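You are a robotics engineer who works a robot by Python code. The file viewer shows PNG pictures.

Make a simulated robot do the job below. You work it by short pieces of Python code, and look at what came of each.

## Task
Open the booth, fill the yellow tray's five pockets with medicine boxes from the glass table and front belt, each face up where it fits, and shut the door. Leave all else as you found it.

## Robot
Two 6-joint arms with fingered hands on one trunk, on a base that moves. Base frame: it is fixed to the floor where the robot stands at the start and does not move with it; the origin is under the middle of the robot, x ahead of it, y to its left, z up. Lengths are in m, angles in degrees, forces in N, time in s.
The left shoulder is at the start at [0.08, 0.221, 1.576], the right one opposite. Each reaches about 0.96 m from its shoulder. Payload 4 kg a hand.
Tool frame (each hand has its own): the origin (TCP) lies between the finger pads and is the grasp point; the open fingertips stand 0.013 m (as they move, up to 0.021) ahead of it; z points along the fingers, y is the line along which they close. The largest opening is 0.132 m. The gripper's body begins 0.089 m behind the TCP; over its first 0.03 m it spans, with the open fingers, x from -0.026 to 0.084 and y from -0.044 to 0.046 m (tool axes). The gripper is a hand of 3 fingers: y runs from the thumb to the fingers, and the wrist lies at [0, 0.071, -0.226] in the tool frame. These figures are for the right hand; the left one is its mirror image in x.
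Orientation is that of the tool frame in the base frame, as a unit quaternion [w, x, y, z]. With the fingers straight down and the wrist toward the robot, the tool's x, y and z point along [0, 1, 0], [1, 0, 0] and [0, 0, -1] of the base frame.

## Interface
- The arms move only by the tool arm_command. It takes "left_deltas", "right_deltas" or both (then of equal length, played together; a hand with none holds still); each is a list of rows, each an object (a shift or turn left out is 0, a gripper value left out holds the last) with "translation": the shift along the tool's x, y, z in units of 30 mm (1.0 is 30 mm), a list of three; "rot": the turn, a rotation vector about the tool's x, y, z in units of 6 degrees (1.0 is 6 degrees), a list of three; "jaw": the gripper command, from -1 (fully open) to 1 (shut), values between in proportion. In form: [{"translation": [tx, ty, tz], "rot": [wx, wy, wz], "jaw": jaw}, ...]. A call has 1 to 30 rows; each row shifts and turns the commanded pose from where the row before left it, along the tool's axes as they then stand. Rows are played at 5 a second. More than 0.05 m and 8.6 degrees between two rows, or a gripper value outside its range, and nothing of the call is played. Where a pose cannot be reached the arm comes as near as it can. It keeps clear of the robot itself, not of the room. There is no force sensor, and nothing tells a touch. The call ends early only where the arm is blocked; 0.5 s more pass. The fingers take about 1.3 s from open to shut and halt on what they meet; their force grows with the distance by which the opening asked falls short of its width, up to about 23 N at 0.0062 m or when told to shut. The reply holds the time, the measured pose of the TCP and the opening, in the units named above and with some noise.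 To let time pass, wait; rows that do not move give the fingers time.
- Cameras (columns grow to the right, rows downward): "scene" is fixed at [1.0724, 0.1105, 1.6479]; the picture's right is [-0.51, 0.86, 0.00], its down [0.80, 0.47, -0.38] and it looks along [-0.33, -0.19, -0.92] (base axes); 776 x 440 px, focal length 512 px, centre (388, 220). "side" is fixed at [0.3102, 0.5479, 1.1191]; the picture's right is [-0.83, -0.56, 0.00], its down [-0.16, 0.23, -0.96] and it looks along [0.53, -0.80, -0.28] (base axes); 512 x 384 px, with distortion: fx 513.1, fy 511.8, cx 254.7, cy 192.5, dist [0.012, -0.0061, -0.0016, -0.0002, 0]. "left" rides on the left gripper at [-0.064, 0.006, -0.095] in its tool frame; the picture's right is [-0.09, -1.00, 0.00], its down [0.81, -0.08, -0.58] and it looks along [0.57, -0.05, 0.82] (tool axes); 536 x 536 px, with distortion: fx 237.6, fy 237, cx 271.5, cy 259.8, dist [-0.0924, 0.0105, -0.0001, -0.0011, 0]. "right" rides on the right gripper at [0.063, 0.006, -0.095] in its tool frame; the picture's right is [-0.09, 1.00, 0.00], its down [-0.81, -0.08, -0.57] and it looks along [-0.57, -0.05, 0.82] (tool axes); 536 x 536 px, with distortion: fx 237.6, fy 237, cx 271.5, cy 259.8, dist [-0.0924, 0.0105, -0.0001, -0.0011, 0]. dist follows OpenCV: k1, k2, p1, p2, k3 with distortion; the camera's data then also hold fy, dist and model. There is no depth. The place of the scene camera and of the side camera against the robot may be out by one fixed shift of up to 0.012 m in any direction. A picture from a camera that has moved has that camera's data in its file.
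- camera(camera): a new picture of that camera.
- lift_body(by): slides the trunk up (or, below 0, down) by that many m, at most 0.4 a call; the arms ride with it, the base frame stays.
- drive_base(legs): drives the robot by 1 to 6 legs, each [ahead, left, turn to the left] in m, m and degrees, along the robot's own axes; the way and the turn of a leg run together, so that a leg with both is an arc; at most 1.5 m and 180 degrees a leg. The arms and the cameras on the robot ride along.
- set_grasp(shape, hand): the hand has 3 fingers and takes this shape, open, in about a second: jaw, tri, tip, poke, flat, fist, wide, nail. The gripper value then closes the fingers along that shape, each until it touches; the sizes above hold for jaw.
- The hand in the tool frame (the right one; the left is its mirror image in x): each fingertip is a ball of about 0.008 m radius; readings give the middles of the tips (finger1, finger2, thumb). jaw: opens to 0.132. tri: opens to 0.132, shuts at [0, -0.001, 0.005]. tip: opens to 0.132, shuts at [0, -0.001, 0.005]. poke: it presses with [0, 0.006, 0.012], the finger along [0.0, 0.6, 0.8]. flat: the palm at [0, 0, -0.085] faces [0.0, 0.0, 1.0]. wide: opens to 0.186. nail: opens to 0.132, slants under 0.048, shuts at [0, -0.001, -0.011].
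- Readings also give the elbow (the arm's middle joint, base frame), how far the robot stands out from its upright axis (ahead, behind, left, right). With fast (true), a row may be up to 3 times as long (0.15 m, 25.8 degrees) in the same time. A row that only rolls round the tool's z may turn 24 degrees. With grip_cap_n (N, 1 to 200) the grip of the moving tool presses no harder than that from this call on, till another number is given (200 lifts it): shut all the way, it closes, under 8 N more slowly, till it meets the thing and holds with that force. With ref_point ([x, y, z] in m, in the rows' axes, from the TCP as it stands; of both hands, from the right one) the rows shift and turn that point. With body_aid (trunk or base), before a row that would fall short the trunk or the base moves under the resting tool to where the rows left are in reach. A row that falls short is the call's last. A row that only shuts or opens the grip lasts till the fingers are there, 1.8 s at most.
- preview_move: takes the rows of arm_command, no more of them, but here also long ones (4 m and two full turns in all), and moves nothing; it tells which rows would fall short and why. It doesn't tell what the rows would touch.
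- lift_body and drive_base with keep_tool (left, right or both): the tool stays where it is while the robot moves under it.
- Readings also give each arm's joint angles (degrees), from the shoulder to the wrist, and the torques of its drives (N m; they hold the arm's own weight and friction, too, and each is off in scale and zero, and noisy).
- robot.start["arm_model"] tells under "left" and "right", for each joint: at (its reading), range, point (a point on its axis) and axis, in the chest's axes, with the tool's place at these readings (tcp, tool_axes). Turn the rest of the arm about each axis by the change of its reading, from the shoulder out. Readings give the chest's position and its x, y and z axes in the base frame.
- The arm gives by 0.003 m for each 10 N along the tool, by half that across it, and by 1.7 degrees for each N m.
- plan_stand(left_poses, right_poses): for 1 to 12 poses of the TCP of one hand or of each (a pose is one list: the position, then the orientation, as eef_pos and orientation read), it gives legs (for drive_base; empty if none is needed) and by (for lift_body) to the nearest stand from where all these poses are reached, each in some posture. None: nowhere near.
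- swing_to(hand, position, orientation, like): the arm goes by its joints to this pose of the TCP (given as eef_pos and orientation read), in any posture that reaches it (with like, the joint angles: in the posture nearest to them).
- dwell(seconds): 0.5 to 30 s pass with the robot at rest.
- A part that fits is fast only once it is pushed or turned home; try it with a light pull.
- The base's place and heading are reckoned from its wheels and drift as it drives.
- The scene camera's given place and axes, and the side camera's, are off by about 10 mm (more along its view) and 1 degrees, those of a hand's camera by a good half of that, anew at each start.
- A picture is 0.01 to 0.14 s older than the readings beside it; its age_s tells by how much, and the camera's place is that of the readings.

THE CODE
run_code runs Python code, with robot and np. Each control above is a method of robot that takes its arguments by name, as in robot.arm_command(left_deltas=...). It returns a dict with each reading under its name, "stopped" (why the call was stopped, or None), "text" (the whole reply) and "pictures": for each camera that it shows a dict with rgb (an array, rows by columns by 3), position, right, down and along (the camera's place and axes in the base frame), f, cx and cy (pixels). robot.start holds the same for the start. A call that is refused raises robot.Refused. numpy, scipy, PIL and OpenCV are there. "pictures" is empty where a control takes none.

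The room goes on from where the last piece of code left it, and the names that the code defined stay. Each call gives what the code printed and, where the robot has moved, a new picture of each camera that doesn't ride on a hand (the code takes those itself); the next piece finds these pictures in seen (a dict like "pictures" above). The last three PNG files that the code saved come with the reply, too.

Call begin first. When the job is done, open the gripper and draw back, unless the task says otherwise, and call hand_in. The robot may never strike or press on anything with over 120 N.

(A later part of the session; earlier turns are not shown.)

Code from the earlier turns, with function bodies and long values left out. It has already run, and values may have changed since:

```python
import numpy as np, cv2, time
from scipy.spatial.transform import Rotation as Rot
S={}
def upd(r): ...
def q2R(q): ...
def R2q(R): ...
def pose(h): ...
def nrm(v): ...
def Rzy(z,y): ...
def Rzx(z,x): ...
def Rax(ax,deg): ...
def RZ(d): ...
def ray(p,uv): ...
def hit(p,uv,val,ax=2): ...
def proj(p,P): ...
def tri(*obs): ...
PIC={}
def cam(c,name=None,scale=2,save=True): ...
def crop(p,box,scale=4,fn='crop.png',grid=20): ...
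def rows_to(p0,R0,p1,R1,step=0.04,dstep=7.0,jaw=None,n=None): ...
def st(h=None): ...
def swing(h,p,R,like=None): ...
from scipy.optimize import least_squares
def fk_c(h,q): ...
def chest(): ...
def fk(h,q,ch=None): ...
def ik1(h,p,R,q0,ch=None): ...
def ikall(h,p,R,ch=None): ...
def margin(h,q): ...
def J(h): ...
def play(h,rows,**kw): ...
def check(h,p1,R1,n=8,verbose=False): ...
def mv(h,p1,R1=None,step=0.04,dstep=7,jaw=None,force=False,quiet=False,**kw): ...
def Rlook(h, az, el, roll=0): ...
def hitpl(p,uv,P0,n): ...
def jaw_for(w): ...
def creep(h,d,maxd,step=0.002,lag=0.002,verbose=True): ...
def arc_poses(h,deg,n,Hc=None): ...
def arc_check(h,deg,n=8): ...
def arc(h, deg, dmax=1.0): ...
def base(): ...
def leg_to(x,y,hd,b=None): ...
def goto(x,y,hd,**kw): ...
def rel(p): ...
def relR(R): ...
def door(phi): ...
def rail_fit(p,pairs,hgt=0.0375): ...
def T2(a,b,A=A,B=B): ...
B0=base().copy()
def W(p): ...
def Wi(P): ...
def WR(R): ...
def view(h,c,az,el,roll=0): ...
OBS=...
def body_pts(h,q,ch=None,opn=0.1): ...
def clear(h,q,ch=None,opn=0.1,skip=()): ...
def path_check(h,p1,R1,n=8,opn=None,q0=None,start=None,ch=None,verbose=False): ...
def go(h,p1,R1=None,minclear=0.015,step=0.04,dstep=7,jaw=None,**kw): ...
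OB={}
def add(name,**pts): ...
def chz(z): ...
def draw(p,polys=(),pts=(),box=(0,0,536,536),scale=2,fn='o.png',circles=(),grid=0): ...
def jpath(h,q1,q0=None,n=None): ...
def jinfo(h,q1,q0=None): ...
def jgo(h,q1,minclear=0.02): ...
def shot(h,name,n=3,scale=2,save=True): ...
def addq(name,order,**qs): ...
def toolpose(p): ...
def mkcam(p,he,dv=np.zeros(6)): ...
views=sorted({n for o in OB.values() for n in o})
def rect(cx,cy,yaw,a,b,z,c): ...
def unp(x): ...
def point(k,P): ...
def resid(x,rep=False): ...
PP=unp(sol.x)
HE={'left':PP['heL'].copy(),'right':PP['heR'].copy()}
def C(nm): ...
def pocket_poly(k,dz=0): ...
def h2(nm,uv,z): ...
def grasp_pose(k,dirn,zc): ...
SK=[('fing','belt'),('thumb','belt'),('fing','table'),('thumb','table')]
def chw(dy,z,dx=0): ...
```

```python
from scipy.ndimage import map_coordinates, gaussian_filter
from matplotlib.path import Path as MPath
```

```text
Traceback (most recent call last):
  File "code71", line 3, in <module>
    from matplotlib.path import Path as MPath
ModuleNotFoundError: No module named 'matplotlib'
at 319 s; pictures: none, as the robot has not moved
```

```python
from scipy.ndimage import map_coordinates, gaussian_filter
TR=PP['tray'].copy(); PKS=PP['pk'].reshape(5,3).copy(); ZT=TR[3]
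def tray_T(d=np.zeros(4)):
    # tray frame: origin centre of top face
    return W([TR[0]+d[0],TR[1]+d[1],ZT+d[3]]),RZ(B0[2]+TR[2]+d[2])
def pk_rect(k):
    cy,a,b=PKS[k-1]; return np.array([[a/2,cy+b/2,0],[a/2,cy-b/2,0],[-a/2,cy-b/2,0],[-a/2,cy+b/2,0]])
def box_corners(T,dims):
    o,R=T; a,b,hh=dims  # origin: centre of top face; x length, y width, z up
    c=np.array([[a/2,b/2,0],[a/2,-b/2,0],[-a/2,-b/2,0],[-a/2,b/2,0]]); c=np.vstack([c,c-[0,0,hh]]); return c@R.T+o
def box_polys(T,dims,col=(255,0,0)):
    c=box_corners(T,dims); return [(c[[0,1,2,3,0]],col),(c[[4,5,6,7,4]],(0,160,255))]+[(c[[i,i+4]],(0,160,255)) for i in range(4)]
def box_mask(c,T,dims,grow=3):
    cs=box_corners(T,dims); pts=[cs[i]+(cs[j]-cs[i])*s for i,j in [(0,1),(1,2),(2,3),(3,0),(4,5),(5,6),(6,7),(7,4)] for s in np.linspace(0,1,6)]
    m=np.zeros((536,536),np.uint8); uv=proj(c,pts)
    if np.abs(uv).max()<5000: cv2.fillConvexPoly(m,cv2.convexHull(uv.round().astype(np.int32)),1)
    return cv2.dilate(m,np.ones((2*grow+1,2*grow+1),np.uint8))
def yellow(im):
    im=im.astype(float); return ((im[...,0]-im[...,2])>45)&(im[...,0]>140)&(im[...,1]>100)&(im[...,1]>0.6*im[...,0])
def tray_samples(pks,outer=True):
    S_=[]
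    for k in pks:
        r=pk_rect(k)
        for i in range(4):
            a,b=r[i],r[(i+1)%4]; L=np.linalg.norm(b-a); t=(b-a)/L; nin=np.cross(t,[0,0,1.])
            if nin@(r.mean(0)-a)<0: nin=-nin
            for s in np.arange(0.005,L-0.004,0.004): S_.append((a+t*s,t,nin,0))
    if outer:
        a_,b_=TR[4]/2,TR[5]/2; r=np.array([[a_,b_,0],[a_,-b_,0],[-a_,-b_,0],[-a_,b_,0]])
        for i in range(4):
            a,b=r[i],r[(i+1)%4]; L=np.linalg.norm(b-a); t=(b-a)/L; nout=np.cross(t,[0,0,1.])
            if nout@(-a)>0: nout=-nout
            for s in np.arange(0.008,L-0.007,0.006): S_.append((a+t*s,t,nout,1))
    return [np.array([s[i] for s in S_]) for i in range(4)]
def loc_tray(c,pks=(1,2,3,4,5),masks=(),coarse=0.0,d0=None,outer=False,zsig=0.002,verbose=True):
    im=c['rgb']; G=gaussian_filter(im[...,1].astype(float)+0.3*im[...,0],0.6)
    ok=cv2.erode(yellow(im).astype(np.uint8),np.ones((3,3),np.uint8))
    for m in masks: ok=ok*(1-m)
    Pt,Tt,Nt,kind=tray_samples(pks,outer)
    def geo(d):
        o,R=tray_T(d); Pw=Pt@R.T+o; uv=proj(c,Pw); t=proj(c,Pw+Tt@R.T*1e-3)-uv; nn=proj(c,Pw+Nt@R.T*1e-3)-uv
        n2=np.column_stack([t[:,1],-t[:,0]]); n2/=np.linalg.norm(n2,axis=1)[:,None]; n2*=np.sign((n2*nn).sum(1))[:,None]
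        front=((Pw-c['position'])@c['along'])>0.03
        return uv,n2,front
    def samp(A,uv,order=1): return map_coordinates(A,[uv[...,1],uv[...,0]],order=order,mode='constant',cval=0)
    d=np.zeros(4) if d0 is None else np.array(d0,float)
    if coarse:
        best=(-1,d)
        for yw in (-1,0,1):
          for dx in np.arange(-coarse,coarse+1e-6,0.002):
            for dy in np.arange(-coarse,coarse+1e-6,0.002):
                dd=d+[dx,dy,yw,0]; uv,n2,fr=geo(dd); v=(samp(ok,uv-2*n2,0)>0)&(samp(ok,uv+2*n2,0)>0)&fr
                sc=np.clip(samp(G,uv-1.5*n2)-samp(G,uv+1.5*n2),0,40)[v].sum()
                if sc>best[0]: best=(sc,dd)
        d=best[1]
    for rng in (4,2.5,2):
        uv,n2,fr=geo(d); s=np.arange(-rng,rng+.01,0.25); U=uv[:,None]+s[None,:,None]*n2[:,None]
        g=samp(G,U-0.5*n2[:,None],3)-samp(G,U+0.5*n2[:,None],3); i=g.argmax(1); gm=g.max(1)
        E=uv+s[i][:,None]*n2
        v=fr&(gm>5)&(i>0)&(i<len(s)-1)&(samp(ok,E-2*n2,0)>0)&(samp(ok,E+2*n2,0)>0)&(E.min(1)>4)&(E.max(1)<531)
        def f(x): return np.r_[((geo(x)[0]-E)*n2).sum(1)[v]/0.5,x[3]/zsig*4]
        so=least_squares(f,d,loss='soft_l1',x_scale=[1e-3,1e-3,.3,1e-3]); d=so.x
    if verbose: print('tray d(mm,mm,deg,mm)',(d*[1000,1000,1,1000]).round(2),'n',int(v.sum()),'rms px',(0.5*np.sqrt((so.fun[:-1]**2).mean())).round(2))
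    return d
def tray_polys(d=np.zeros(4),col=(255,0,0),pks=(1,2,3,4,5)):
    o,R=tray_T(d); return [(pk_rect(k)[[0,1,2,3,0]]@R.T+o,col) for k in pks]
def CC(nm): p=PIC[nm]; return mkcam(p,HE[p['hand']])
for nm in ['T1','T2','T3','T4','T5','T6','U1','U2','U3','U4','U5','U6']:
    print(nm,end=' '); loc_tray(CC(nm))
```

```text
T1 tray d(mm,mm,deg,mm) [-0.09  0.31  0.04  0.41] n 371 rms px 0.4
T2 tray d(mm,mm,deg,mm) [ 0.19  0.68 -0.04  0.12] n 316 rms px 0.46
T3 tray d(mm,mm,deg,mm) [-0.69  0.28 -0.03  0.1 ] n 349 rms px 0.35
T4 tray d(mm,mm,deg,mm) [ 0.38  0.11 -0.03 -0.54] n 334 rms px 0.44
T5 tray d(mm,mm,deg,mm) [ 0.29 -0.89 -0.04  0.09] n 328 rms px 0.57
T6 tray d(mm,mm,deg,mm) [-0.81 -0.6   0.02  0.63] n 348 rms px 0.3
U1 tray d(mm,mm,deg,mm) [ 0.01  0.45 -0.05  0.41] n 331 rms px 0.34
U2 tray d(mm,mm,deg,mm) [0.89 1.7  0.03 0.1 ] n 340 rms px 0.3
U3 tray d(mm,mm,deg,mm) [ 0.57 -0.23 -0.11  0.02] n 345 rms px 0.38
U4 tray d(mm,mm,deg,mm) [-1.06  0.09 -0.13 -0.71] n 357 rms px 0.4
U5 tray d(mm,mm,deg,mm) [ 0.24  0.13 -0.08  0.36] n 332 rms px 0.55
U6 tray d(mm,mm,deg,mm) [-0.61 -0.44 -0.16 -1.23] n 336 rms px 0.23
at 319 s; pictures: none, as the robot has not moved
```

```python
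names=['T1','T2','T3','T4','T5','T6','U1','U2','U3','U4','U5','U6']
def edge_offsets(c,d,k):
    im=c['rgb']; G=gaussian_filter(im[...,1].astype(float)+0.3*im[...,0],0.6); ok=cv2.erode(yellow(im).astype(np.uint8),np.ones((3,3),np.uint8))
    Pt,Tt,Nt,_=tray_samples([k],False); o,R=tray_T(d); s=np.arange(-0.003,0.00301,0.0001); out={}
    for P,n_ in zip(Pt,Nt):
        uv=proj(c,(P+s[:,None]*n_)@R.T+o); ppm=np.linalg.norm(uv[-1]-uv[0])/6
        if uv.min()<3 or uv.max()>532 or ppm<0.8 or not ok[uv[[0,-1],1].round().astype(int),uv[[0,-1],0].round().astype(int)].all(): continue
        v=map_coordinates(G,[uv[:,1],uv[:,0]],order=3); g=v[:-8]-v[8:]; i=g.argmax()
        if g[i]>5: out.setdefault(tuple(n_.round().astype(int)[:2]),[]).append(s[i+4])
    return {k_:np.median(v) for k_,v in out.items() if len(v)>4}
for it in range(2):
    acc={}
    for nm in names:
        c=CC(nm); d=loc_tray(c,verbose=False)
        for k in range(1,6):
            for n_,v in edge_offsets(c,d,k).items(): acc.setdefault((k,n_),[]).append(v)
    for k in range(1,6):
        m={n_:np.median(acc[(k,n_)]) for n_ in [(1,0),(-1,0),(0,1),(0,-1)]}
        print(k,{a:(round(b*1000,2),round(np.std(acc[(k,a)])*1000,2)) for a,b in m.items()})
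        PKS[k-1,1]-=m[(1,0)]+m[(-1,0)]; PKS[k-1,2]-=m[(0,1)]+m[(0,-1)]; PKS[k-1,0]+=(m[(0,1)]-m[(0,-1)])/2
print(PKS*1000)
def reregister(h,pks=(1,2,3,4,5),masks=(),coarse=0.012,nm='reg'):
    global B0
    shot(h,nm,save=False); c=CC(nm); d=loc_tray(c,pks,masks(c) if callable(masks) else masks,coarse=coarse)
    o,R=tray_T(d); hd=B0[2]+d[2]; t=o[:2]-RZ(hd)[:2,:2]@TR[:2]; B0=np.array([t[0],t[1],hd]); print('B0',B0,'base in W',Wi([*base()[:2],0]),base()[2]-hd)
    draw(c,tray_polys([0,0,0,d[3]]),fn=nm+'.png')
r=upd(robot.drive_base(legs=[[-0.004,-0.07,0]])); print(r['stopped'],base())
reregister('right')
```

```text
1 {(1, 0): (np.float64(-0.0), np.float64(0.19)), (-1, 0): (np.float64(-0.1), np.float64(0.11)), (0, 1): (np.float64(-0.5), np.float64(0.17)), (0, -1): (np.float64(-0.25), np.float64(0.08))}
2 {(1, 0): (np.float64(-0.1), np.float64(0.2)), (-1, 0): (np.float64(-0.1), np.float64(0.14)), (0, 1): (np.float64(-0.2), np.float64(0.14)), (0, -1): (np.float64(-0.0), np.float64(0.09))}
3 {(1, 0): (np.float64(-0.3), np.float64(0.19)), (-1, 0): (np.float64(-0.28), np.float64(0.08)), (0, 1): (np.float64(-0.5), np.float64(0.06)), (0, -1): (np.float64(-0.45), np.float64(0.21))}
4 {(1, 0): (np.float64(-0.25), np.float64(0.29)), (-1, 0): (np.float64(-0.2), np.float64(0.11)), (0, 1): (np.float64(-0.3), np.float64(0.13)), (0, -1): (np.float64(-0.4), np.float64(0.12))}
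5 {(1, 0): (np.float64(-0.2), np.float64(0.2)), (-1, 0): (np.float64(-0.05), np.float64(0.11)), (0, 1): (np.float64(-0.2), np.float64(0.05)), (0, -1): (np.float64(-0.6), np.float64(0.13))}
1 {(1, 0): (np.float64(-0.0), np.float64(0.19)), (-1, 0): (np.float64(-0.1), np.float64(0.13)), (0, 1): (np.float64(-0.0), np.float64(0.15)), (0, -1): (np.float64(-0.0), np.float64(0.1))}
2 {(1, 0): (np.float64(-0.1), np.float64(0.2)), (-1, 0): (np.float64(-0.0), np.float64(0.12)), (0, 1): (np.float64(-0.0), np.float64(0.09)), (0, -1): (np.float64(-0.0), np.float64(0.1))}
3 {(1, 0): (np.float64(-0.05), np.float64(0.2)), (-1, 0): (np.float64(-0.03), np.float64(0.08)), (0, 1): (np.float64(-0.0), np.float64(0.07)), (0, -1): (np.float64(-0.0), np.float64(0.14))}
4 {(1, 0): (np.float64(-0.0), np.float64(0.24)), (-1, 0): (np.float64(-0.0), np.float64(0.09)), (0, 1): (np.float64(0.1), np.float64(0.15)), (0, -1): (np.float64(-0.1), np.float64(0.1))}
5 {(1, 0): (np.float64(-0.1), np.float64(0.15)), (-1, 0): (np.float64(-0.0), np.float64(0.13)), (0, 1): (np.float64(-0.1), np.float64(0.02)), (0, -1): (np.float64(0.1), np.float64(0.05))}
[[ 133.6155   88.4383   53.6697]
 [  63.8145  138.4106   63.769 ]
 [  -3.6076  108.5044   48.8929]
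 [ -68.3419  113.4128   58.7442]
 [-134.7289   98.5274   51.8436]]
None [ 0.9257 -0.0568  6.8   ]
tray d(mm,mm,deg,mm) [-0.28 -0.97  0.1  -0.04] n 323 rms px 0.21
B0 [0.9185 0.0109 7.1036] base in W [-0.0012 -0.0681  0.    ] -0.40360658289058016
at 322 s; pictures: scene, side, reg.png
```

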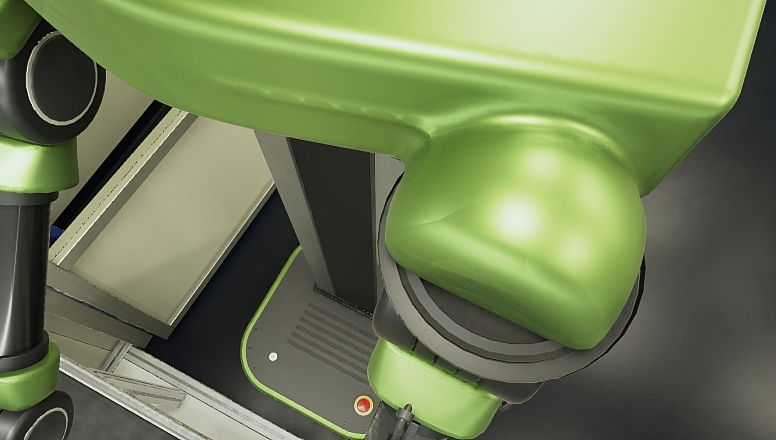

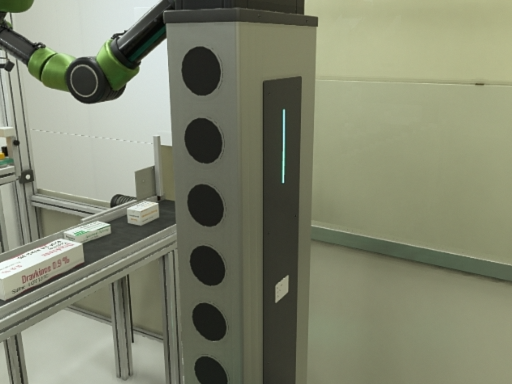

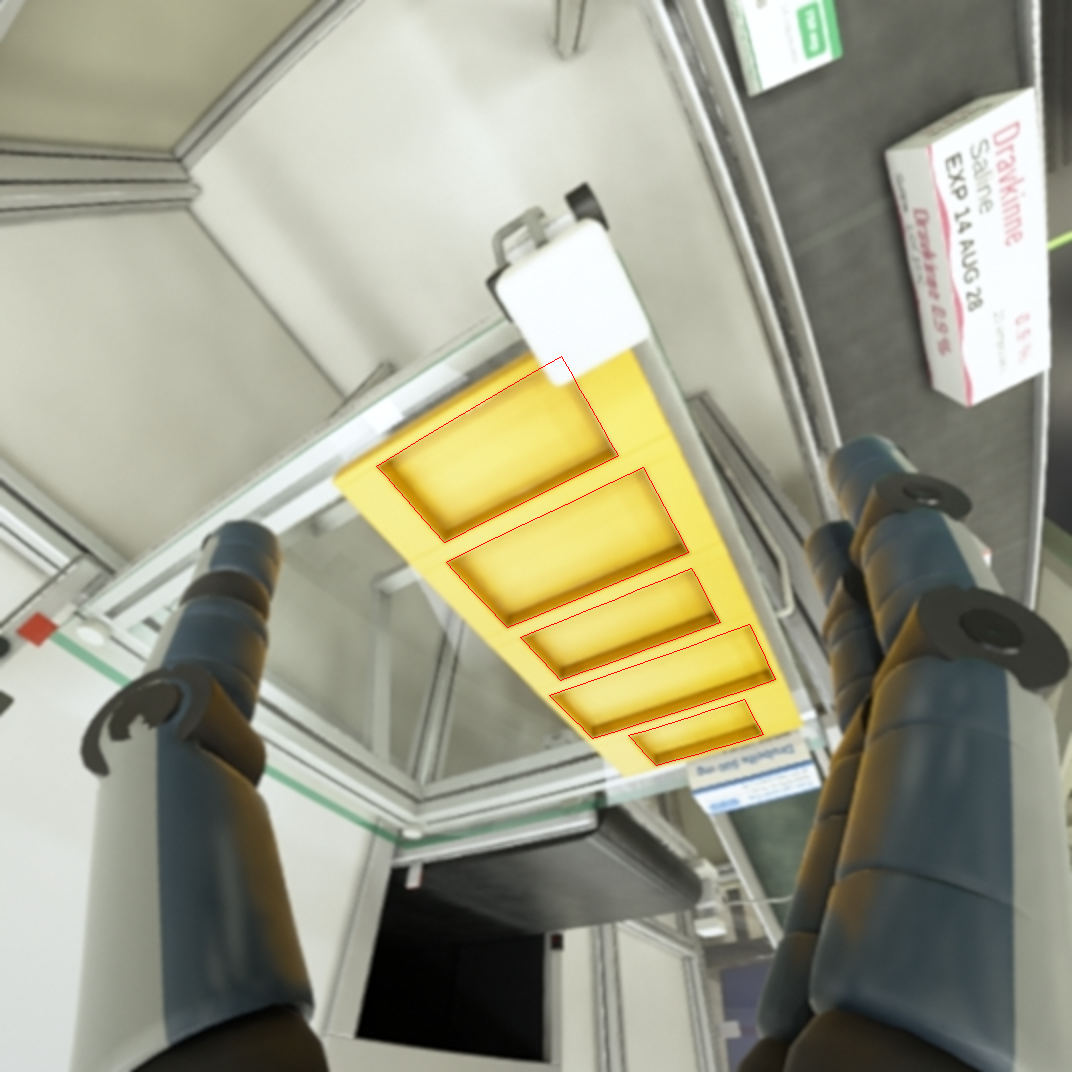

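```python
BX={'g':dict(dims=[0.1105,0.0535,0.0248],yaw=90),'s':dict(dims=[0.0857,0.0497,0.043],yaw=90),'r':dict(dims=[0.134,0.0607,0.043],yaw=90),'v':dict(dims=[0.1044,0.0437,0.020],yaw=0),'b':dict(dims=[0.0945,0.0483,0.034],yaw=0)}
for k,b in BX.items(): b['w']=np.array([PP[k][0],PP[k][1],PP[k][5],PP[k][2]+b['yaw']])
def boxT(k): w=BX[k]['w']; return W(w[:3]),RZ(B0[2]+w[3])
EDG=[(0,1,(4,0)),(1,2,(4,3)),(2,3,(4,1)),(3,0,(4,2)),(4,5,(5,0)),(5,6,(5,3)),(6,7,(5,1)),(7,4,(5,2)),(0,4,(0,2)),(1,5,(0,3)),(2,6,(1,3)),(3,7,(1,2))]
FN=np.array([[1,0,0],[-1,0,0],[0,1,0],[0,-1,0],[0,0,1],[0,0,-1.]])
def finger_mask(c,grow=2):
    m=np.zeros((536,536),np.uint8)
    for t in c['tips']:
        sg=np.sign(t[1]); chain=[(t,0.0095),(np.array([t[0],t[1]+sg*0.006,t[2]-0.02]),0.012),(np.array([t[0],sg*max(abs(t[1])+0.006,0.05),-0.045]),0.015),(np.array([t[0],sg*0.04,-0.08]),0.014)]
        for (a,ra),(b,rb) in zip(chain[:-1],chain[1:]):
            for s in np.linspace(0,1,6):
                P=c['tcp']+c['R']@(a+(b-a)*s); r=ra+(rb-ra)*s; v=nrm(P-c['position']); e1=nrm(np.cross(v,[0.3,0.5,0.8])); e2=np.cross(v,e1)
                uv=proj(c,[P+r*(np.cos(u)*e1+np.sin(u)*e2) for u in np.linspace(0,2*np.pi,14)])
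                if np.abs(uv).max()<3000: cv2.fillConvexPoly(m,cv2.convexHull(uv.round().astype(np.int32)),1)
    return cv2.dilate(m,np.ones((2*grow+1,2*grow+1),np.uint8))
def box_edges(c,T,dims,rng,interior=True,chan=None):
    o,R=T; cs=box_corners(T,dims); im=c['rgb'].astype(float); V=gaussian_filter(im.max(2) if chan is None else chan(im),0.5); Gs=[gaussian_filter(im[...,i],0.5) for i in range(3)]
    fm=c.setdefault('fm',None); 
    if fm is None: fm=c['fm']=finger_mask(c)
    cen=proj(c,cs.mean(0))[0]; out=[]
    for ei,(i,j,fs) in enumerate(EDG):
        vw=nrm(c['position']-(cs[i]+cs[j])/2); dots=[(R@FN[f])@vw for f in fs]; vis=[x>0 for x in dots]
        if not any(vis): continue
        sil=not all(vis)
        if not sil and (not interior or min(dots)<0.15 or ei>3): continue
        L=np.linalg.norm(cs[j]-cs[i]); ss=np.arange(0.004,L-0.0035,0.0025)/L
        if not len(ss): continue
        Pw=cs[i]+ss[:,None]*(cs[j]-cs[i]); uv=proj(c,Pw); t=proj(c,Pw+(cs[j]-cs[i])/L*1e-3)-uv; n2=np.column_stack([t[:,1],-t[:,0]]); n2/=np.linalg.norm(n2,axis=1)[:,None]
        if sil: n2*=np.sign(((uv-cen)*n2).sum(1).mean())
        s=np.arange(-rng,rng+.01,0.25); U=uv[:,None]+s[None,:,None]*n2[:,None]
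        def sm(A,X): return map_coordinates(A,[X[...,1],X[...,0]],order=3,mode='nearest')
        if sil: g=sm(V,U-0.5*n2[:,None])-sm(V,U+0.5*n2[:,None])
        else: g=np.sqrt(sum((sm(A,U-0.5*n2[:,None])-sm(A,U+0.5*n2[:,None]))**2 for A in Gs)/3)
        im_=g.argmax(1); E=uv+s[im_][:,None]*n2
        v=(g.max(1)>6)&(im_>0)&(im_<len(s)-1)&(E.min(1)>3)&(E.max(1)<532)&(map_coordinates(fm,[E[:,1],E[:,0]],order=0)==0)
        for a,e,n_ in zip(ss[v],E[v],n2[v]): out.append((i,j,a,e,n_,1.0 if sil else 0.5,ei))
    return out
def fit_box(cams,T,dims,sig=(0.01,0.01,0.002,0.3,0.3,5),dsig=(1e-5,1e-5,1e-5),rngs=(7,4,2.5,2),interior=True,chan=None,Ts=None):
    # cams: list; T initial pose (world, or for Ts: in frame Ts[i]); sig priors: xyz (box axes), rot deg
    o0,R0=T; dims=np.array(dims,float); sg=np.r_[sig[:3],np.radians(sig[3:]),dsig]; x=np.zeros(9)
    def mk(x,i=None):
        o,R=o0+R0@x[:3],R0@Rot.from_rotvec(x[3:6]).as_matrix()
        if Ts is not None and i is not None: o,R=Ts[i][0]+Ts[i][1]@o,Ts[i][1]@R
        return (o,R),dims+x[6:]
    for rng in rngs:
        obs=[box_edges(c,*mk(x,i),rng,interior,chan) for i,c in enumerate(cams)]
        arr=[[np.array([e[k] for e in ob]) for k in range(7)] for ob in obs]
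        def f(z):
            x=z*sg; r=[]
            for i,(c,a) in enumerate(zip(cams,arr)):
                if not len(a[0]): continue
                cs=box_corners(*mk(x,i)); P=cs[a[0]]+a[2][:,None]*(cs[a[1]]-cs[a[0]]); r.append(((proj(c,P)-a[3])*a[4]).sum(1)*a[5]/0.5)
            return np.r_[np.concatenate(r),z*3]
        so=least_squares(f,x/sg,loss='soft_l1'); x=so.x*sg
    print('box fit d',(x[:3]*1000).round(2),np.degrees(x[3:6]).round(2),'dims',((dims+x[6:])*1000).round(1),'n',[np.bincount(a[6].astype(int),minlength=12).tolist() for a in arr],'rms',(0.5*np.sqrt((so.fun[:-9]**2).mean())).round(2))
    return mk(x)
def show_box(c,T,dims,fn,extra=(),pad=35,scale=None):
    uv=proj(c,box_corners(T,dims)); lo=np.clip(uv.min(0)-pad,0,536).astype(int); hi=np.clip(uv.max(0)+pad,0,536).astype(int)
    draw(c,box_polys(T,dims)+list(extra),box=(lo[0],lo[1],hi[0],hi[1]),scale=scale or min(6,1200/(hi[0]-lo[0]),1000/(hi[1]-lo[1])),fn=fn)
def setw(k,T): 
    BX[k]['w']=np.r_[Wi(T[0]),np.degrees(np.arctan2(T[1][1,0],T[1][0,0]))-B0[2]]; print(k,BX[k]['w'])
def gpose(k,sign,depth,up=0):
    o,R=boxT(k); return o+np.array([0,0,-depth+0.0045+up]),Rzy([0,0,-1],sign*R[:,0])
def jto(h,P,R,seed=None,minclear=0.02,dry=False):
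    q,e=ik1(h,P,R,J(h) if seed is None else seed)
    if e>1e-3: raise RuntimeError(f'no ik {e} {q}')
    if dry: print(q.round(0),jinfo(h,q)); return q
    jgo(h,q,minclear)
P,R=gpose('g',1,0.007,0.09)
jto('right',W([0.56,-0.3,0.9]),RZ(-50)@WR(Rzy([0,0,-1],[-1,0,0])),dry=True)
jto('right',P,R,seed=[0,10,0,78,-40,-91,-85],dry=True)
```

```text
[  -6.   18.    0.  112.  -33. -102. -140.] {'n': 7, 'clear': (0.036, 'thumb-sens'), 'lo': array([ 0.56, -0.3 ,  0.9 ]), 'hi': array([ 0.7434, -0.1908,  0.9535])}
[  -9.   11.    0.   91.  -41. -108.  -88.] {'n': 11, 'clear': (-0.009, 'thumb-sens'), 'lo': array([ 0.5213, -0.2905,  0.7292]), 'hi': array([ 0.7434, -0.1908,  0.9535])}
at 322 s; pictures: none, as the robot has not moved
```

```python
for a,b in [((558,386),(887,516)),((497,281),(968,511)),((649,339),(893,604))]:
    P_,e=tri((CC('reg'),np.array(a)/2-.25),(C('T1'),np.array(b)/2-.25)); print(Wi(P_),e)
```

```text
[ 0.7314 -0.2075  0.9081] [0.0008, 0.0008]
[ 0.7312 -0.2387  0.9072] [0.0008, 0.0008]
[ 0.7029 -0.2061  0.9058] [0.0004, 0.0004]
at 322 s; pictures: none, as the robot has not moved
```

```python
OBS['sens']=([0.697,-0.243,0.87],[0.735,-0.204,0.91]); OBS['sens2']=([0.69,-0.275,0.75],[0.76,-0.215,0.88])
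Rpl=WR(Rzy([0,0,-1],[-1,0,0]))
go('right',W([0.74,-0.19,1.0]))
go('right',W([0.57,-0.29,0.97]),RZ(-35)@Rpl)
go('right',W([0.53,-0.29,0.82]),RZ(-60)@Rpl)
P,R=gpose('g',1,0.007,0.07)
go('right',P,R)
shot('right','g0'); c=CC('g0')
T,dm=fit_box([c],boxT('g'),BX['g']['dims'],sig=(0.01,0.01,0.001,0.1,0.1,5),dsig=(0.002,0.002,0.001))
show_box(c,T,dm,'o.png')
```

```text
right W [ 0.7422 -0.1893  0.9997] err [ 0.0021  0.0009 -0.0003] ang 0.0 open 0.1314 J [-12.5, 49.0, 0.0, 76.4, -23.2, -91.2, -150.1] (0.05, 'fing-sens')
right W [ 0.568  -0.2915  0.9695] err [-0.0018 -0.0017 -0.0005] ang 0.2 open 0.1314 J [-5.2, 24.4, 0.0, 117.2, -25.4, -107.2, -155.3] (0.068, 'thumb-sens')
right W [ 0.5299 -0.2897  0.821 ] err [-0.0001  0.0002  0.001 ] ang 0.4 open 0.1314 J [-8.5, 9.8, 0.0, 109.1, -37.2, -99.1, -124.6] (0.101, 'thumb-sens2')
right W [ 0.5249 -0.2918  0.7078] err [ 0.0037 -0.0008 -0.0014] ang 0.5 open 0.1314 J [-8.9, 11.3, 0.0, 87.9, -40.6, -105.8, -85.3] (0.063, 'fing-guide')
box fit d [ 0.43 -1.24  0.04] [ 0.01  0.   -0.58] dims [109.9  54.5  27.1] n [[19, 41, 19, 41, 0, 0, 0, 41, 8, 0, 0, 7]] rms 0.19
at 330 s; pictures: scene, side, g0.png, o.png
```

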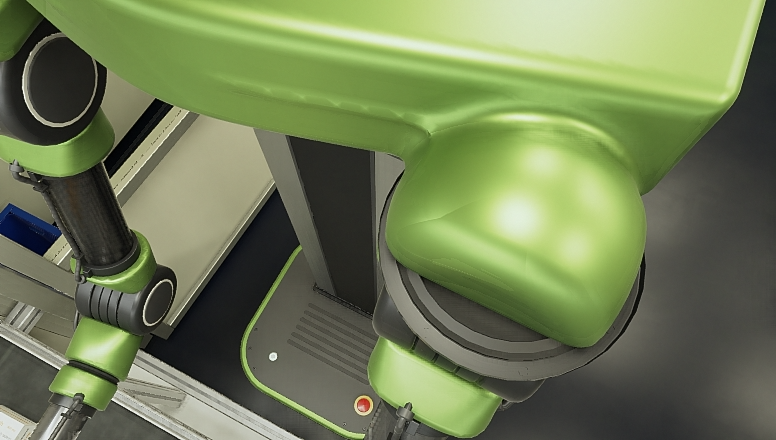

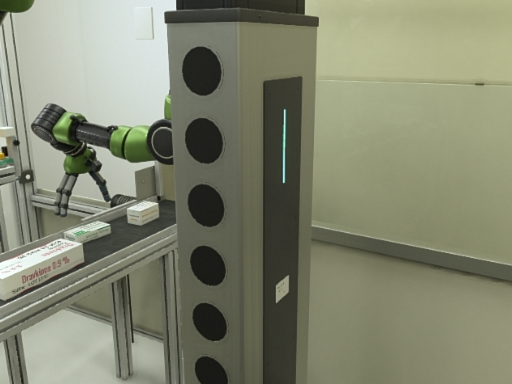

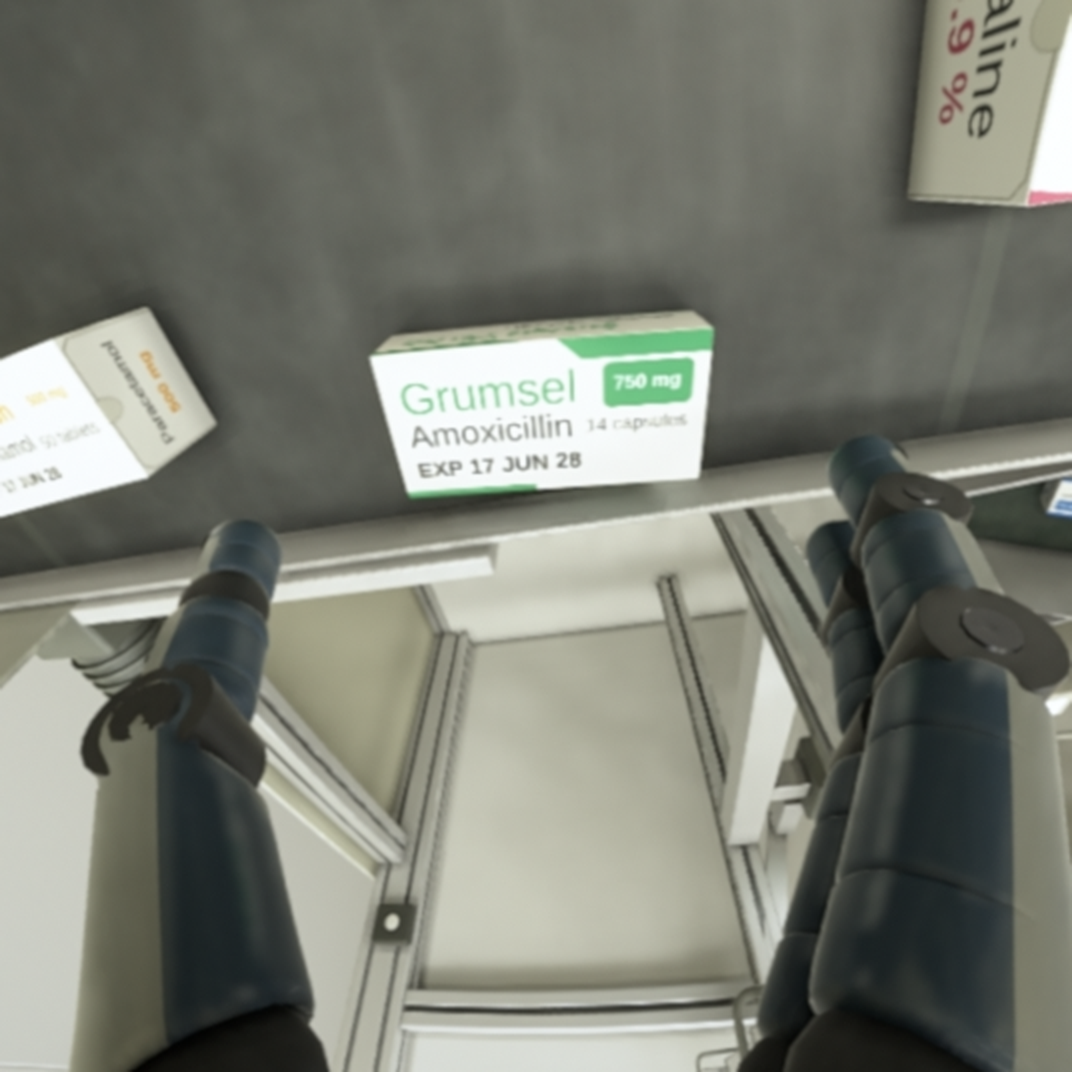

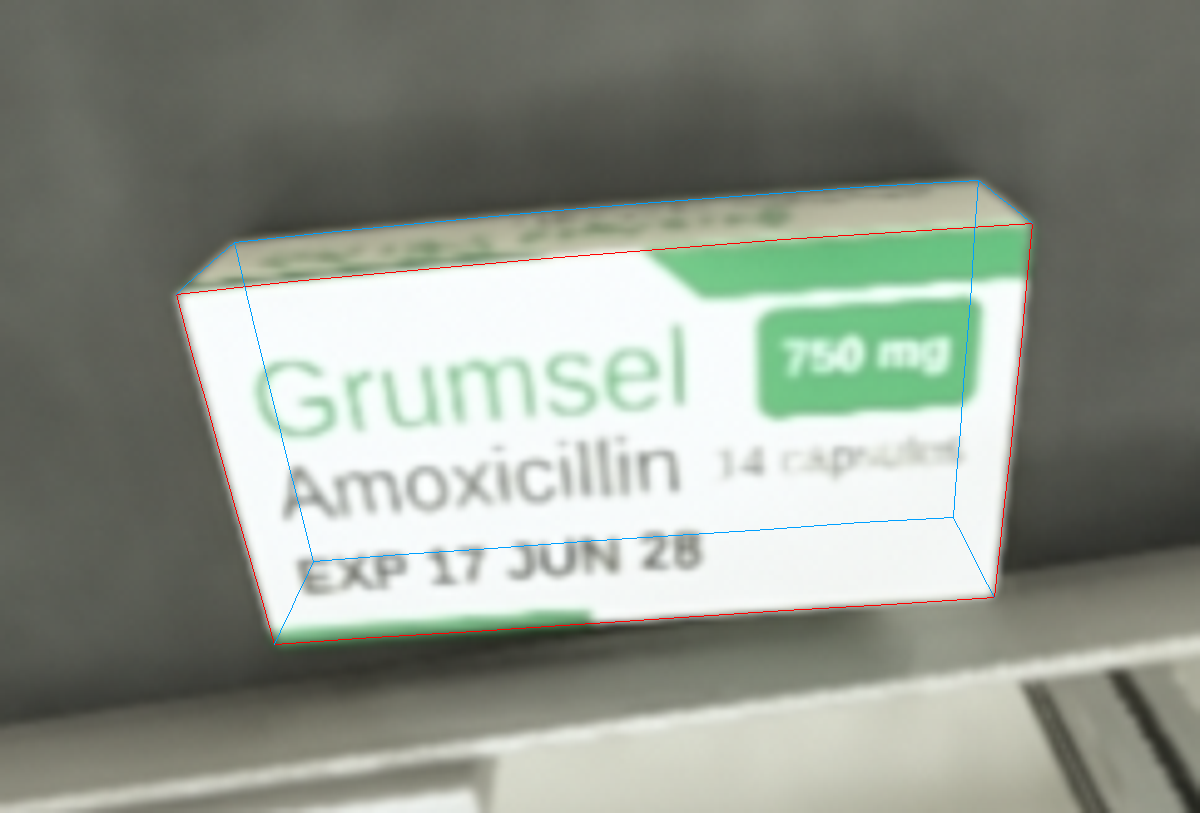

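```python
setw('g',T); BX['g']['dims']=dm
def mpose(h,n=2):
    ps_=[];Rs=[]
    for i in range(n):
        upd(robot.dwell(seconds=0.5)); p,R=pose(h); ps_.append(p);Rs.append(R)
    return np.mean(ps_,0),Rot.from_matrix(Rs).mean().as_matrix()
def nudge(h,p0,R0,p1,R1,step=0.01,**kw): return play(h,rows_to(p0,R0,p1,R1,step,3),**kw)
def settle(h,P,R,tol=0.0008,atol=0.3,it=3):
    for i in range(it+1):
        p,R_=mpose(h); e=np.linalg.norm(p-P); a=np.degrees(Rot.from_matrix(R_.T@R).magnitude())
        if (e<tol and a<atol) or i==it: break
        if e>0.012: raise RuntimeError(f'far {e}')
        nudge(h,p,R_,P,R)
    print('settled',i,'err mm',((p-P)*1000).round(1),'deg',round(a,2))
P,R=gpose('g',1,0.007,0.03)
go('right',P,R,step=0.02,minclear=0.0); settle('right',P,R)
shot('right','g1',save=False)
T,dm=fit_box([CC('g0'),CC('g1')],boxT('g'),BX['g']['dims'],sig=(0.01,0.01,0.002,0.1,0.1,5),dsig=(0.002,0.002,0.002),rngs=(4,2.5,2))
setw('g',T); BX['g']['dims']=dm
P,R=gpose('g',1,0.007,0.0)
go('right',P,R,step=0.01,minclear=-0.001); settle('right',P,R)
shot('right','g2',save=False); c=CC('g2'); show_box(c,T,dm,'o.png',pad=70)
```

```text
g [ 0.5226 -0.2902  0.6418 84.7304]
right W [ 0.5202 -0.2895  0.6704] err [-0.0024  0.0004  0.0011] ang 0.3 open 0.1314 J [-9.1, 11.1, 0.0, 81.9, -39.6, -101.2, -81.0] (0.028, 'fing-guide')
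settled 3 err mm [ 0.7 -0.   0.1] deg 0.38
box fit d [-0.27 -0.06 -0.26] [0.   0.01 0.01] dims [110.1  54.6  26.9] n [[19, 42, 19, 42, 0, 0, 0, 42, 8, 0, 0, 7], [19, 38, 19, 41, 0, 0, 0, 42, 8, 0, 0, 7]] rms 0.23
g [ 0.5226 -0.2905  0.6415 84.7406]
right W [ 0.5226 -0.2901  0.6391] err [-0.0001  0.0003  0.0001] ang 0.4 open 0.1314 J [-9.0, 11.7, 0.0, 75.8, -38.9, -96.7, -77.4] (0.008, 'thumb-belt')
settled 3 err mm [-0.3 -0.9  0.7] deg 0.15
at 347 s; pictures: scene, side, o.png
```

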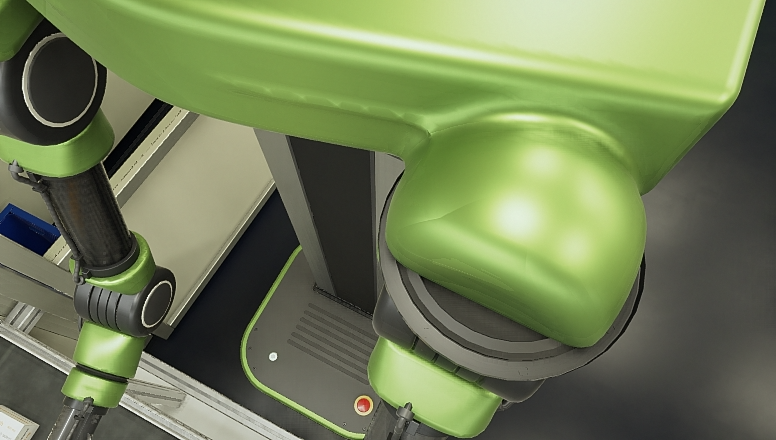

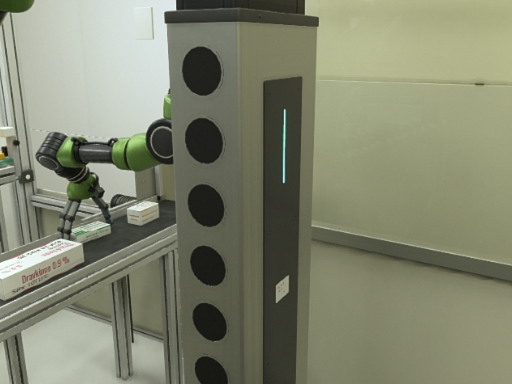

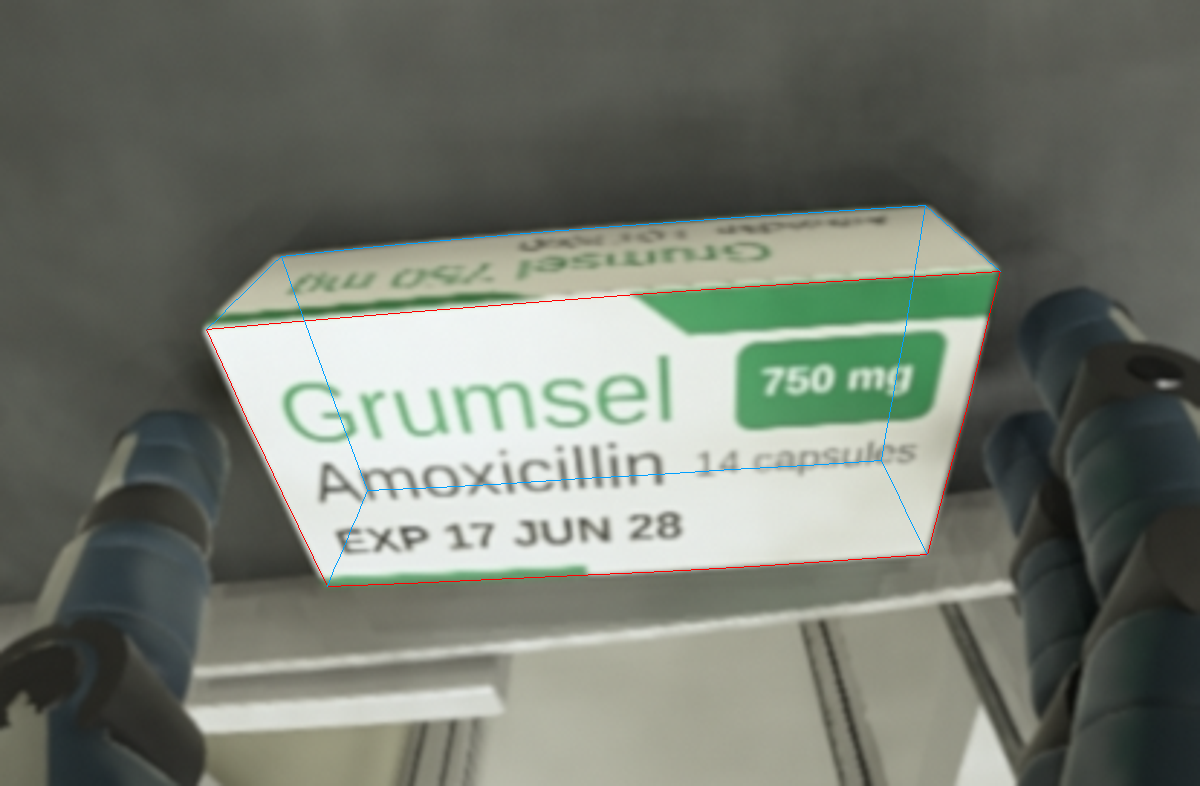

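```python
def inhand(c,T): return c['R'].T@(T[0]-c['tcp']),c['R'].T@T[1]
def fromhand(c,Th): return c['tcp']+c['R']@Th[0],c['R']@Th[1]
def desc(Th):
    R=Th[1]; s=np.sign(R[1,0]); R0=np.array([[0,s,0],[s,0,0],[0,0,-1.]]); print('in hand mm',(Th[0]*1000).round(1),'rot(tool xyz)',np.degrees(Rot.from_matrix(R@R0.T).as_rotvec()).round(2))
play('right',[{'jaw':1}],grip_cap_n=10)
shot('right','g3',save=False); c=CC('g3'); print(S['right_opening'],c['tips'])
T3,_=fit_box([c],T,dm,sig=(0.005,0.005,0.002,1,1,3),rngs=(6,3,2)); Th=inhand(c,T3); desc(Th)
p,R=pose('right'); go('right',p+[0,0,0.04],R,step=0.01,minclear=0)
shot('right','g4',save=False); c=CC('g4'); print(S['right_opening'],c['tips'])
T4,_=fit_box([c],fromhand(c,Th),dm,sig=(0.005,0.005,0.002,1,1,3),rngs=(6,3,2)); Th=inhand(c,T4); desc(Th)
show_box(c,T4,dm,'o.png',pad=70)
```

```text
0.1037 [[ 0.0123  0.0602  0.0048]
 [-0.0117  0.0595  0.0057]
 [-0.0005 -0.0614  0.0041]]
box fit d [-1.81 -0.09 -0.09] [-0.08 -0.92  0.27] dims [110.1  54.6  26.9] n [[1, 41, 9, 42, 0, 0, 0, 42, 8, 0, 0, 8]] rms 0.59
in hand mm [-0.5 -1.2 -2. ] rot(tool xyz) [-0.86 -0.05 -0.23]
right W [ 0.5226 -0.2913  0.6787] err [ 0.0004  0.0002 -0.0009] ang 0.0 open 0.1037 J [-8.9, 11.2, 0.0, 83.3, -39.7, -102.1, -82.1] (0.013, 'thumb-belt')
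0.1037 [[ 0.0123  0.0602  0.0048]
 [-0.0117  0.0595  0.0057]
 [-0.0005 -0.0614  0.0041]]
box fit d [-0.13  0.01 -0.01] [ 0.04 -0.3   0.11] dims [110.1  54.6  26.9] n [[1, 41, 9, 42, 0, 0, 0, 42, 8, 0, 0, 8]] rms 0.54
in hand mm [-0.5 -1.3 -2. ] rot(tool xyz) [-1.17 -0.01 -0.34]
at 354 s; pictures: scene, side, o.png
```

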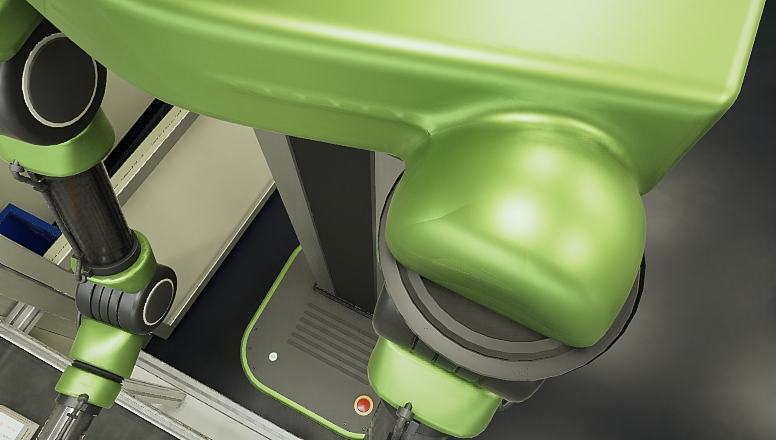

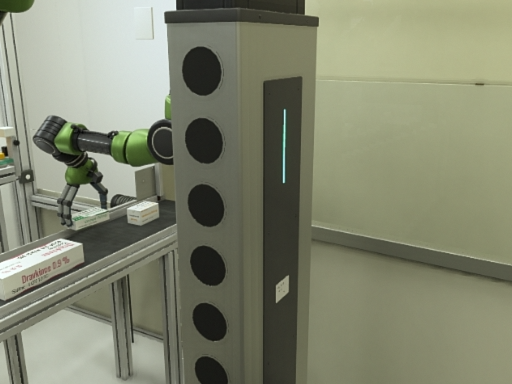

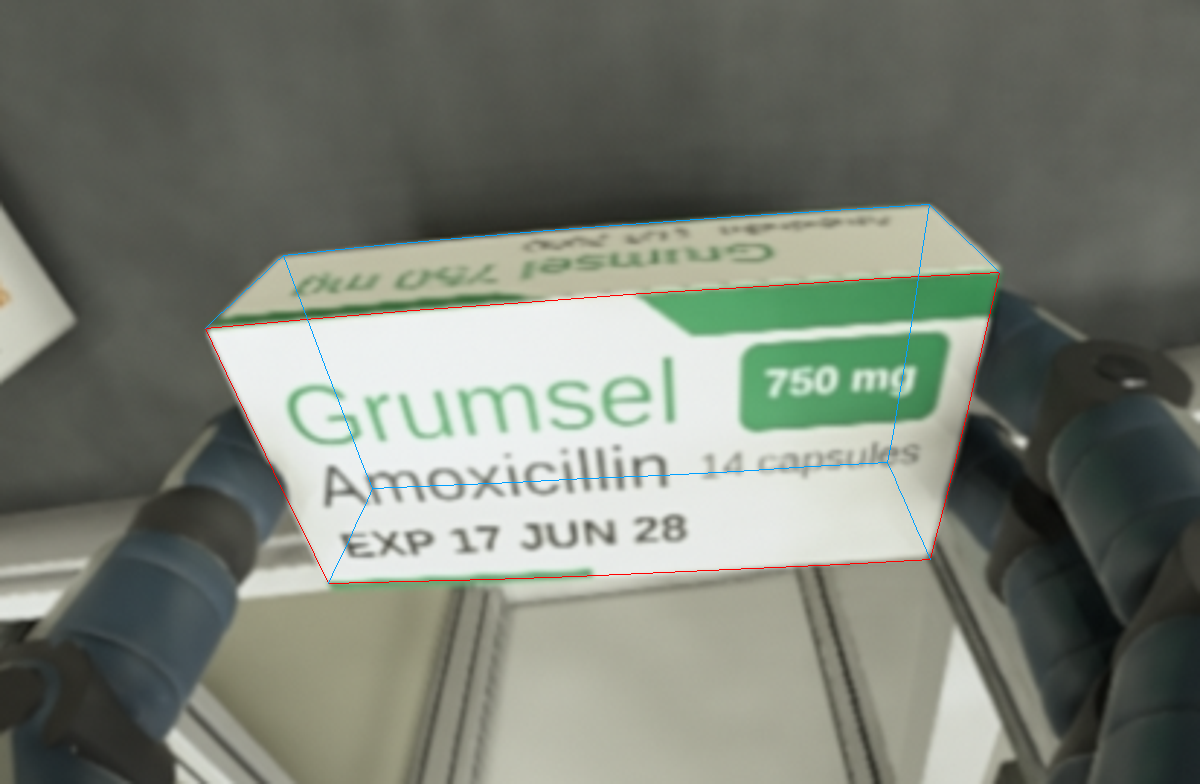

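```python
def nofm(c): c['fm']=np.zeros((536,536),np.uint8); return c
for nm in ('g3','g4'):
    c=nofm(CC(nm)); T4,_=fit_box([c],fromhand(c,Th),dm,sig=(0.005,0.005,0.002,1,1,3),rngs=(4,2.5,2)); Th=inhand(c,T4); desc(Th)
show_box(c,T4,dm,'o.png',pad=30)
c=CC('g2'); T2_,_=fit_box([nofm(c)],T,dm,sig=(0.005,0.005,0.002,1,1,3),rngs=(4,2.5,2)); desc(inhand(c,T2_))
BX['g']['Th']=Th
```

```text
box fit d [ 0.03 -0.02  0.03] [ 0.03  0.13 -0.05] dims [110.1  54.6  26.9] n [[19, 41, 18, 42, 0, 0, 0, 42, 8, 0, 0, 8]] rms 0.56
in hand mm [-0.5 -1.3 -2. ] rot(tool xyz) [-1.04  0.02 -0.29]
box fit d [-0.06  0.   -0.02] [ 0.05 -0.1   0.04] dims [110.1  54.6  26.9] n [[19, 41, 18, 42, 0, 0, 0, 42, 8, 0, 0, 8]] rms 0.53
in hand mm [-0.5 -1.3 -2. ] rot(tool xyz) [-1.14  0.08 -0.33]
box fit d [-0.15  0.32  0.29] [-0.27  0.33 -0.27] dims [110.1  54.6  26.9] n [[19, 24, 19, 41, 0, 0, 0, 42, 8, 0, 0, 8]] rms 0.29
in hand mm [-0.1  0.5 -2.3] rot(tool xyz) [ 0.39 -0.24  0.31]
at 354 s; pictures: o.png
```

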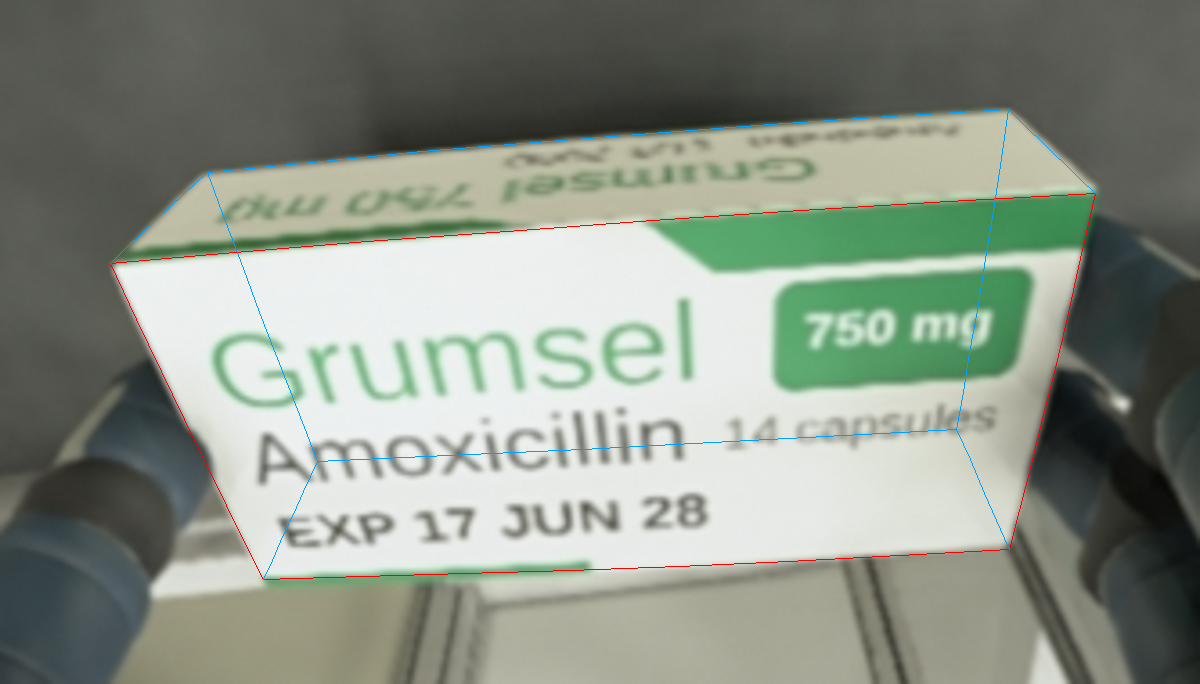

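```python
def hp(im):
    g=np.log(im.astype(float).mean(2)+20); return gaussian_filter(g,0.8)
def make_ref(c,T,dims):
    a,b,hh=dims; o,R=T; faces=[]
    xs=np.arange(-a/2+0.004,a/2-0.004,0.0007)
    X_,Y_=np.meshgrid(xs,np.arange(-b/2+0.0015,b/2-0.0015,0.0007)); faces.append(np.stack([X_,Y_,0*X_],-1))
    s=np.sign(R[:,1]@(c['position']-o))
    if abs(R[:,1]@(c['position']-o))>b/2+0.012:
        X_,Z_=np.meshgrid(xs,np.arange(-hh+0.004,-0.003,0.0012)); faces.append(np.stack([X_,0*X_+s*b/2,Z_],-1))
    return [(F,face_samp(hp(c['rgb']),c,T,F)) for F in faces]
def face_samp(G,c,T,F):
    uv=proj(c,F.reshape(-1,3)@T[1].T+T[0]); v=map_coordinates(G,[uv[:,1],uv[:,0]],order=1,mode='nearest').reshape(F.shape[:2])
    v=v-gaussian_filter(v,5,mode='nearest'); return v/(v.std()+1e-6)
def track(c,T,ref,verbose=True,coarse=0.003):
    G=hp(c['rgb']); o0,R0=T; sg=np.r_[[0.004]*3,np.radians([3,3,3])]
    def mk(z): x=z*sg; return o0+R0@x[:3],R0@Rot.from_rotvec(x[3:]).as_matrix()
    def f(z): return np.r_[np.concatenate([(face_samp(G,c,mk(z),F)-v).ravel()*(1 if i==0 else 0.6) for i,(F,v) in enumerate(ref)]),z*2]
    st_=np.arange(-coarse,coarse+1e-6,0.001)/0.004
    z0=min((np.array([a,b,0,0,0,0.]) for a in st_ for b in st_),key=lambda z:(f(z)**2).sum())
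    so=least_squares(f,z0,loss='soft_l1',f_scale=0.5,diff_step=None,x_scale=1.0,jac=lambda z:np.column_stack([(f(z+e*0.02)-f(z-e*0.02))/0.04 for e in np.eye(6)]),max_nfev=15)
    if verbose: print('track d',(so.x[:3]*4).round(2),(so.x[3:]*3).round(2),'rms',np.sqrt((so.fun[:-6]**2).mean()).round(2))
    return mk(so.x)
c2=CC('g2'); Tref,_=fit_box([nofm(c2)],T,dm,sig=(0.005,0.005,0.0005,0.1,0.1,3),rngs=(3,2)); Th=inhand(c2,Tref); desc(Th)
BX['g']['ref']=make_ref(c2,Tref,dm)
t0=time.time()
for nm in ('g3','g4'):
    c=CC(nm); T4=track(c,fromhand(c,Th),BX['g']['ref']); Th=inhand(c,T4); desc(Th)
print(time.time()-t0)
show_box(c,T4,dm,'o.png',pad=30); BX['g']['Th']=Th
```

```text
box fit d [-0.35  0.28  0.3 ] [-0.02  0.01 -0.13] dims [110.1  54.6  26.9] n [[19, 24, 19, 42, 0, 0, 0, 42, 8, 0, 0, 8]] rms 0.32
in hand mm [-0.1  0.3 -2.3] rot(tool xyz) [0.07 0.01 0.18]
track d [-0.68 -0.56 -0.08] [-0.55  0.15  0.17] rms 0.17
in hand mm [-0.7 -0.4 -2.2] rot(tool xyz) [ 0.22 -0.54  0.01]
track d [ 0.   -0.01  0.  ] [0.02 0.   0.  ] rms 0.18
in hand mm [-0.7 -0.4 -2.2] rot(tool xyz) [ 0.23 -0.52  0.01]
2.5939743518829346
at 354 s; pictures: o.png
```

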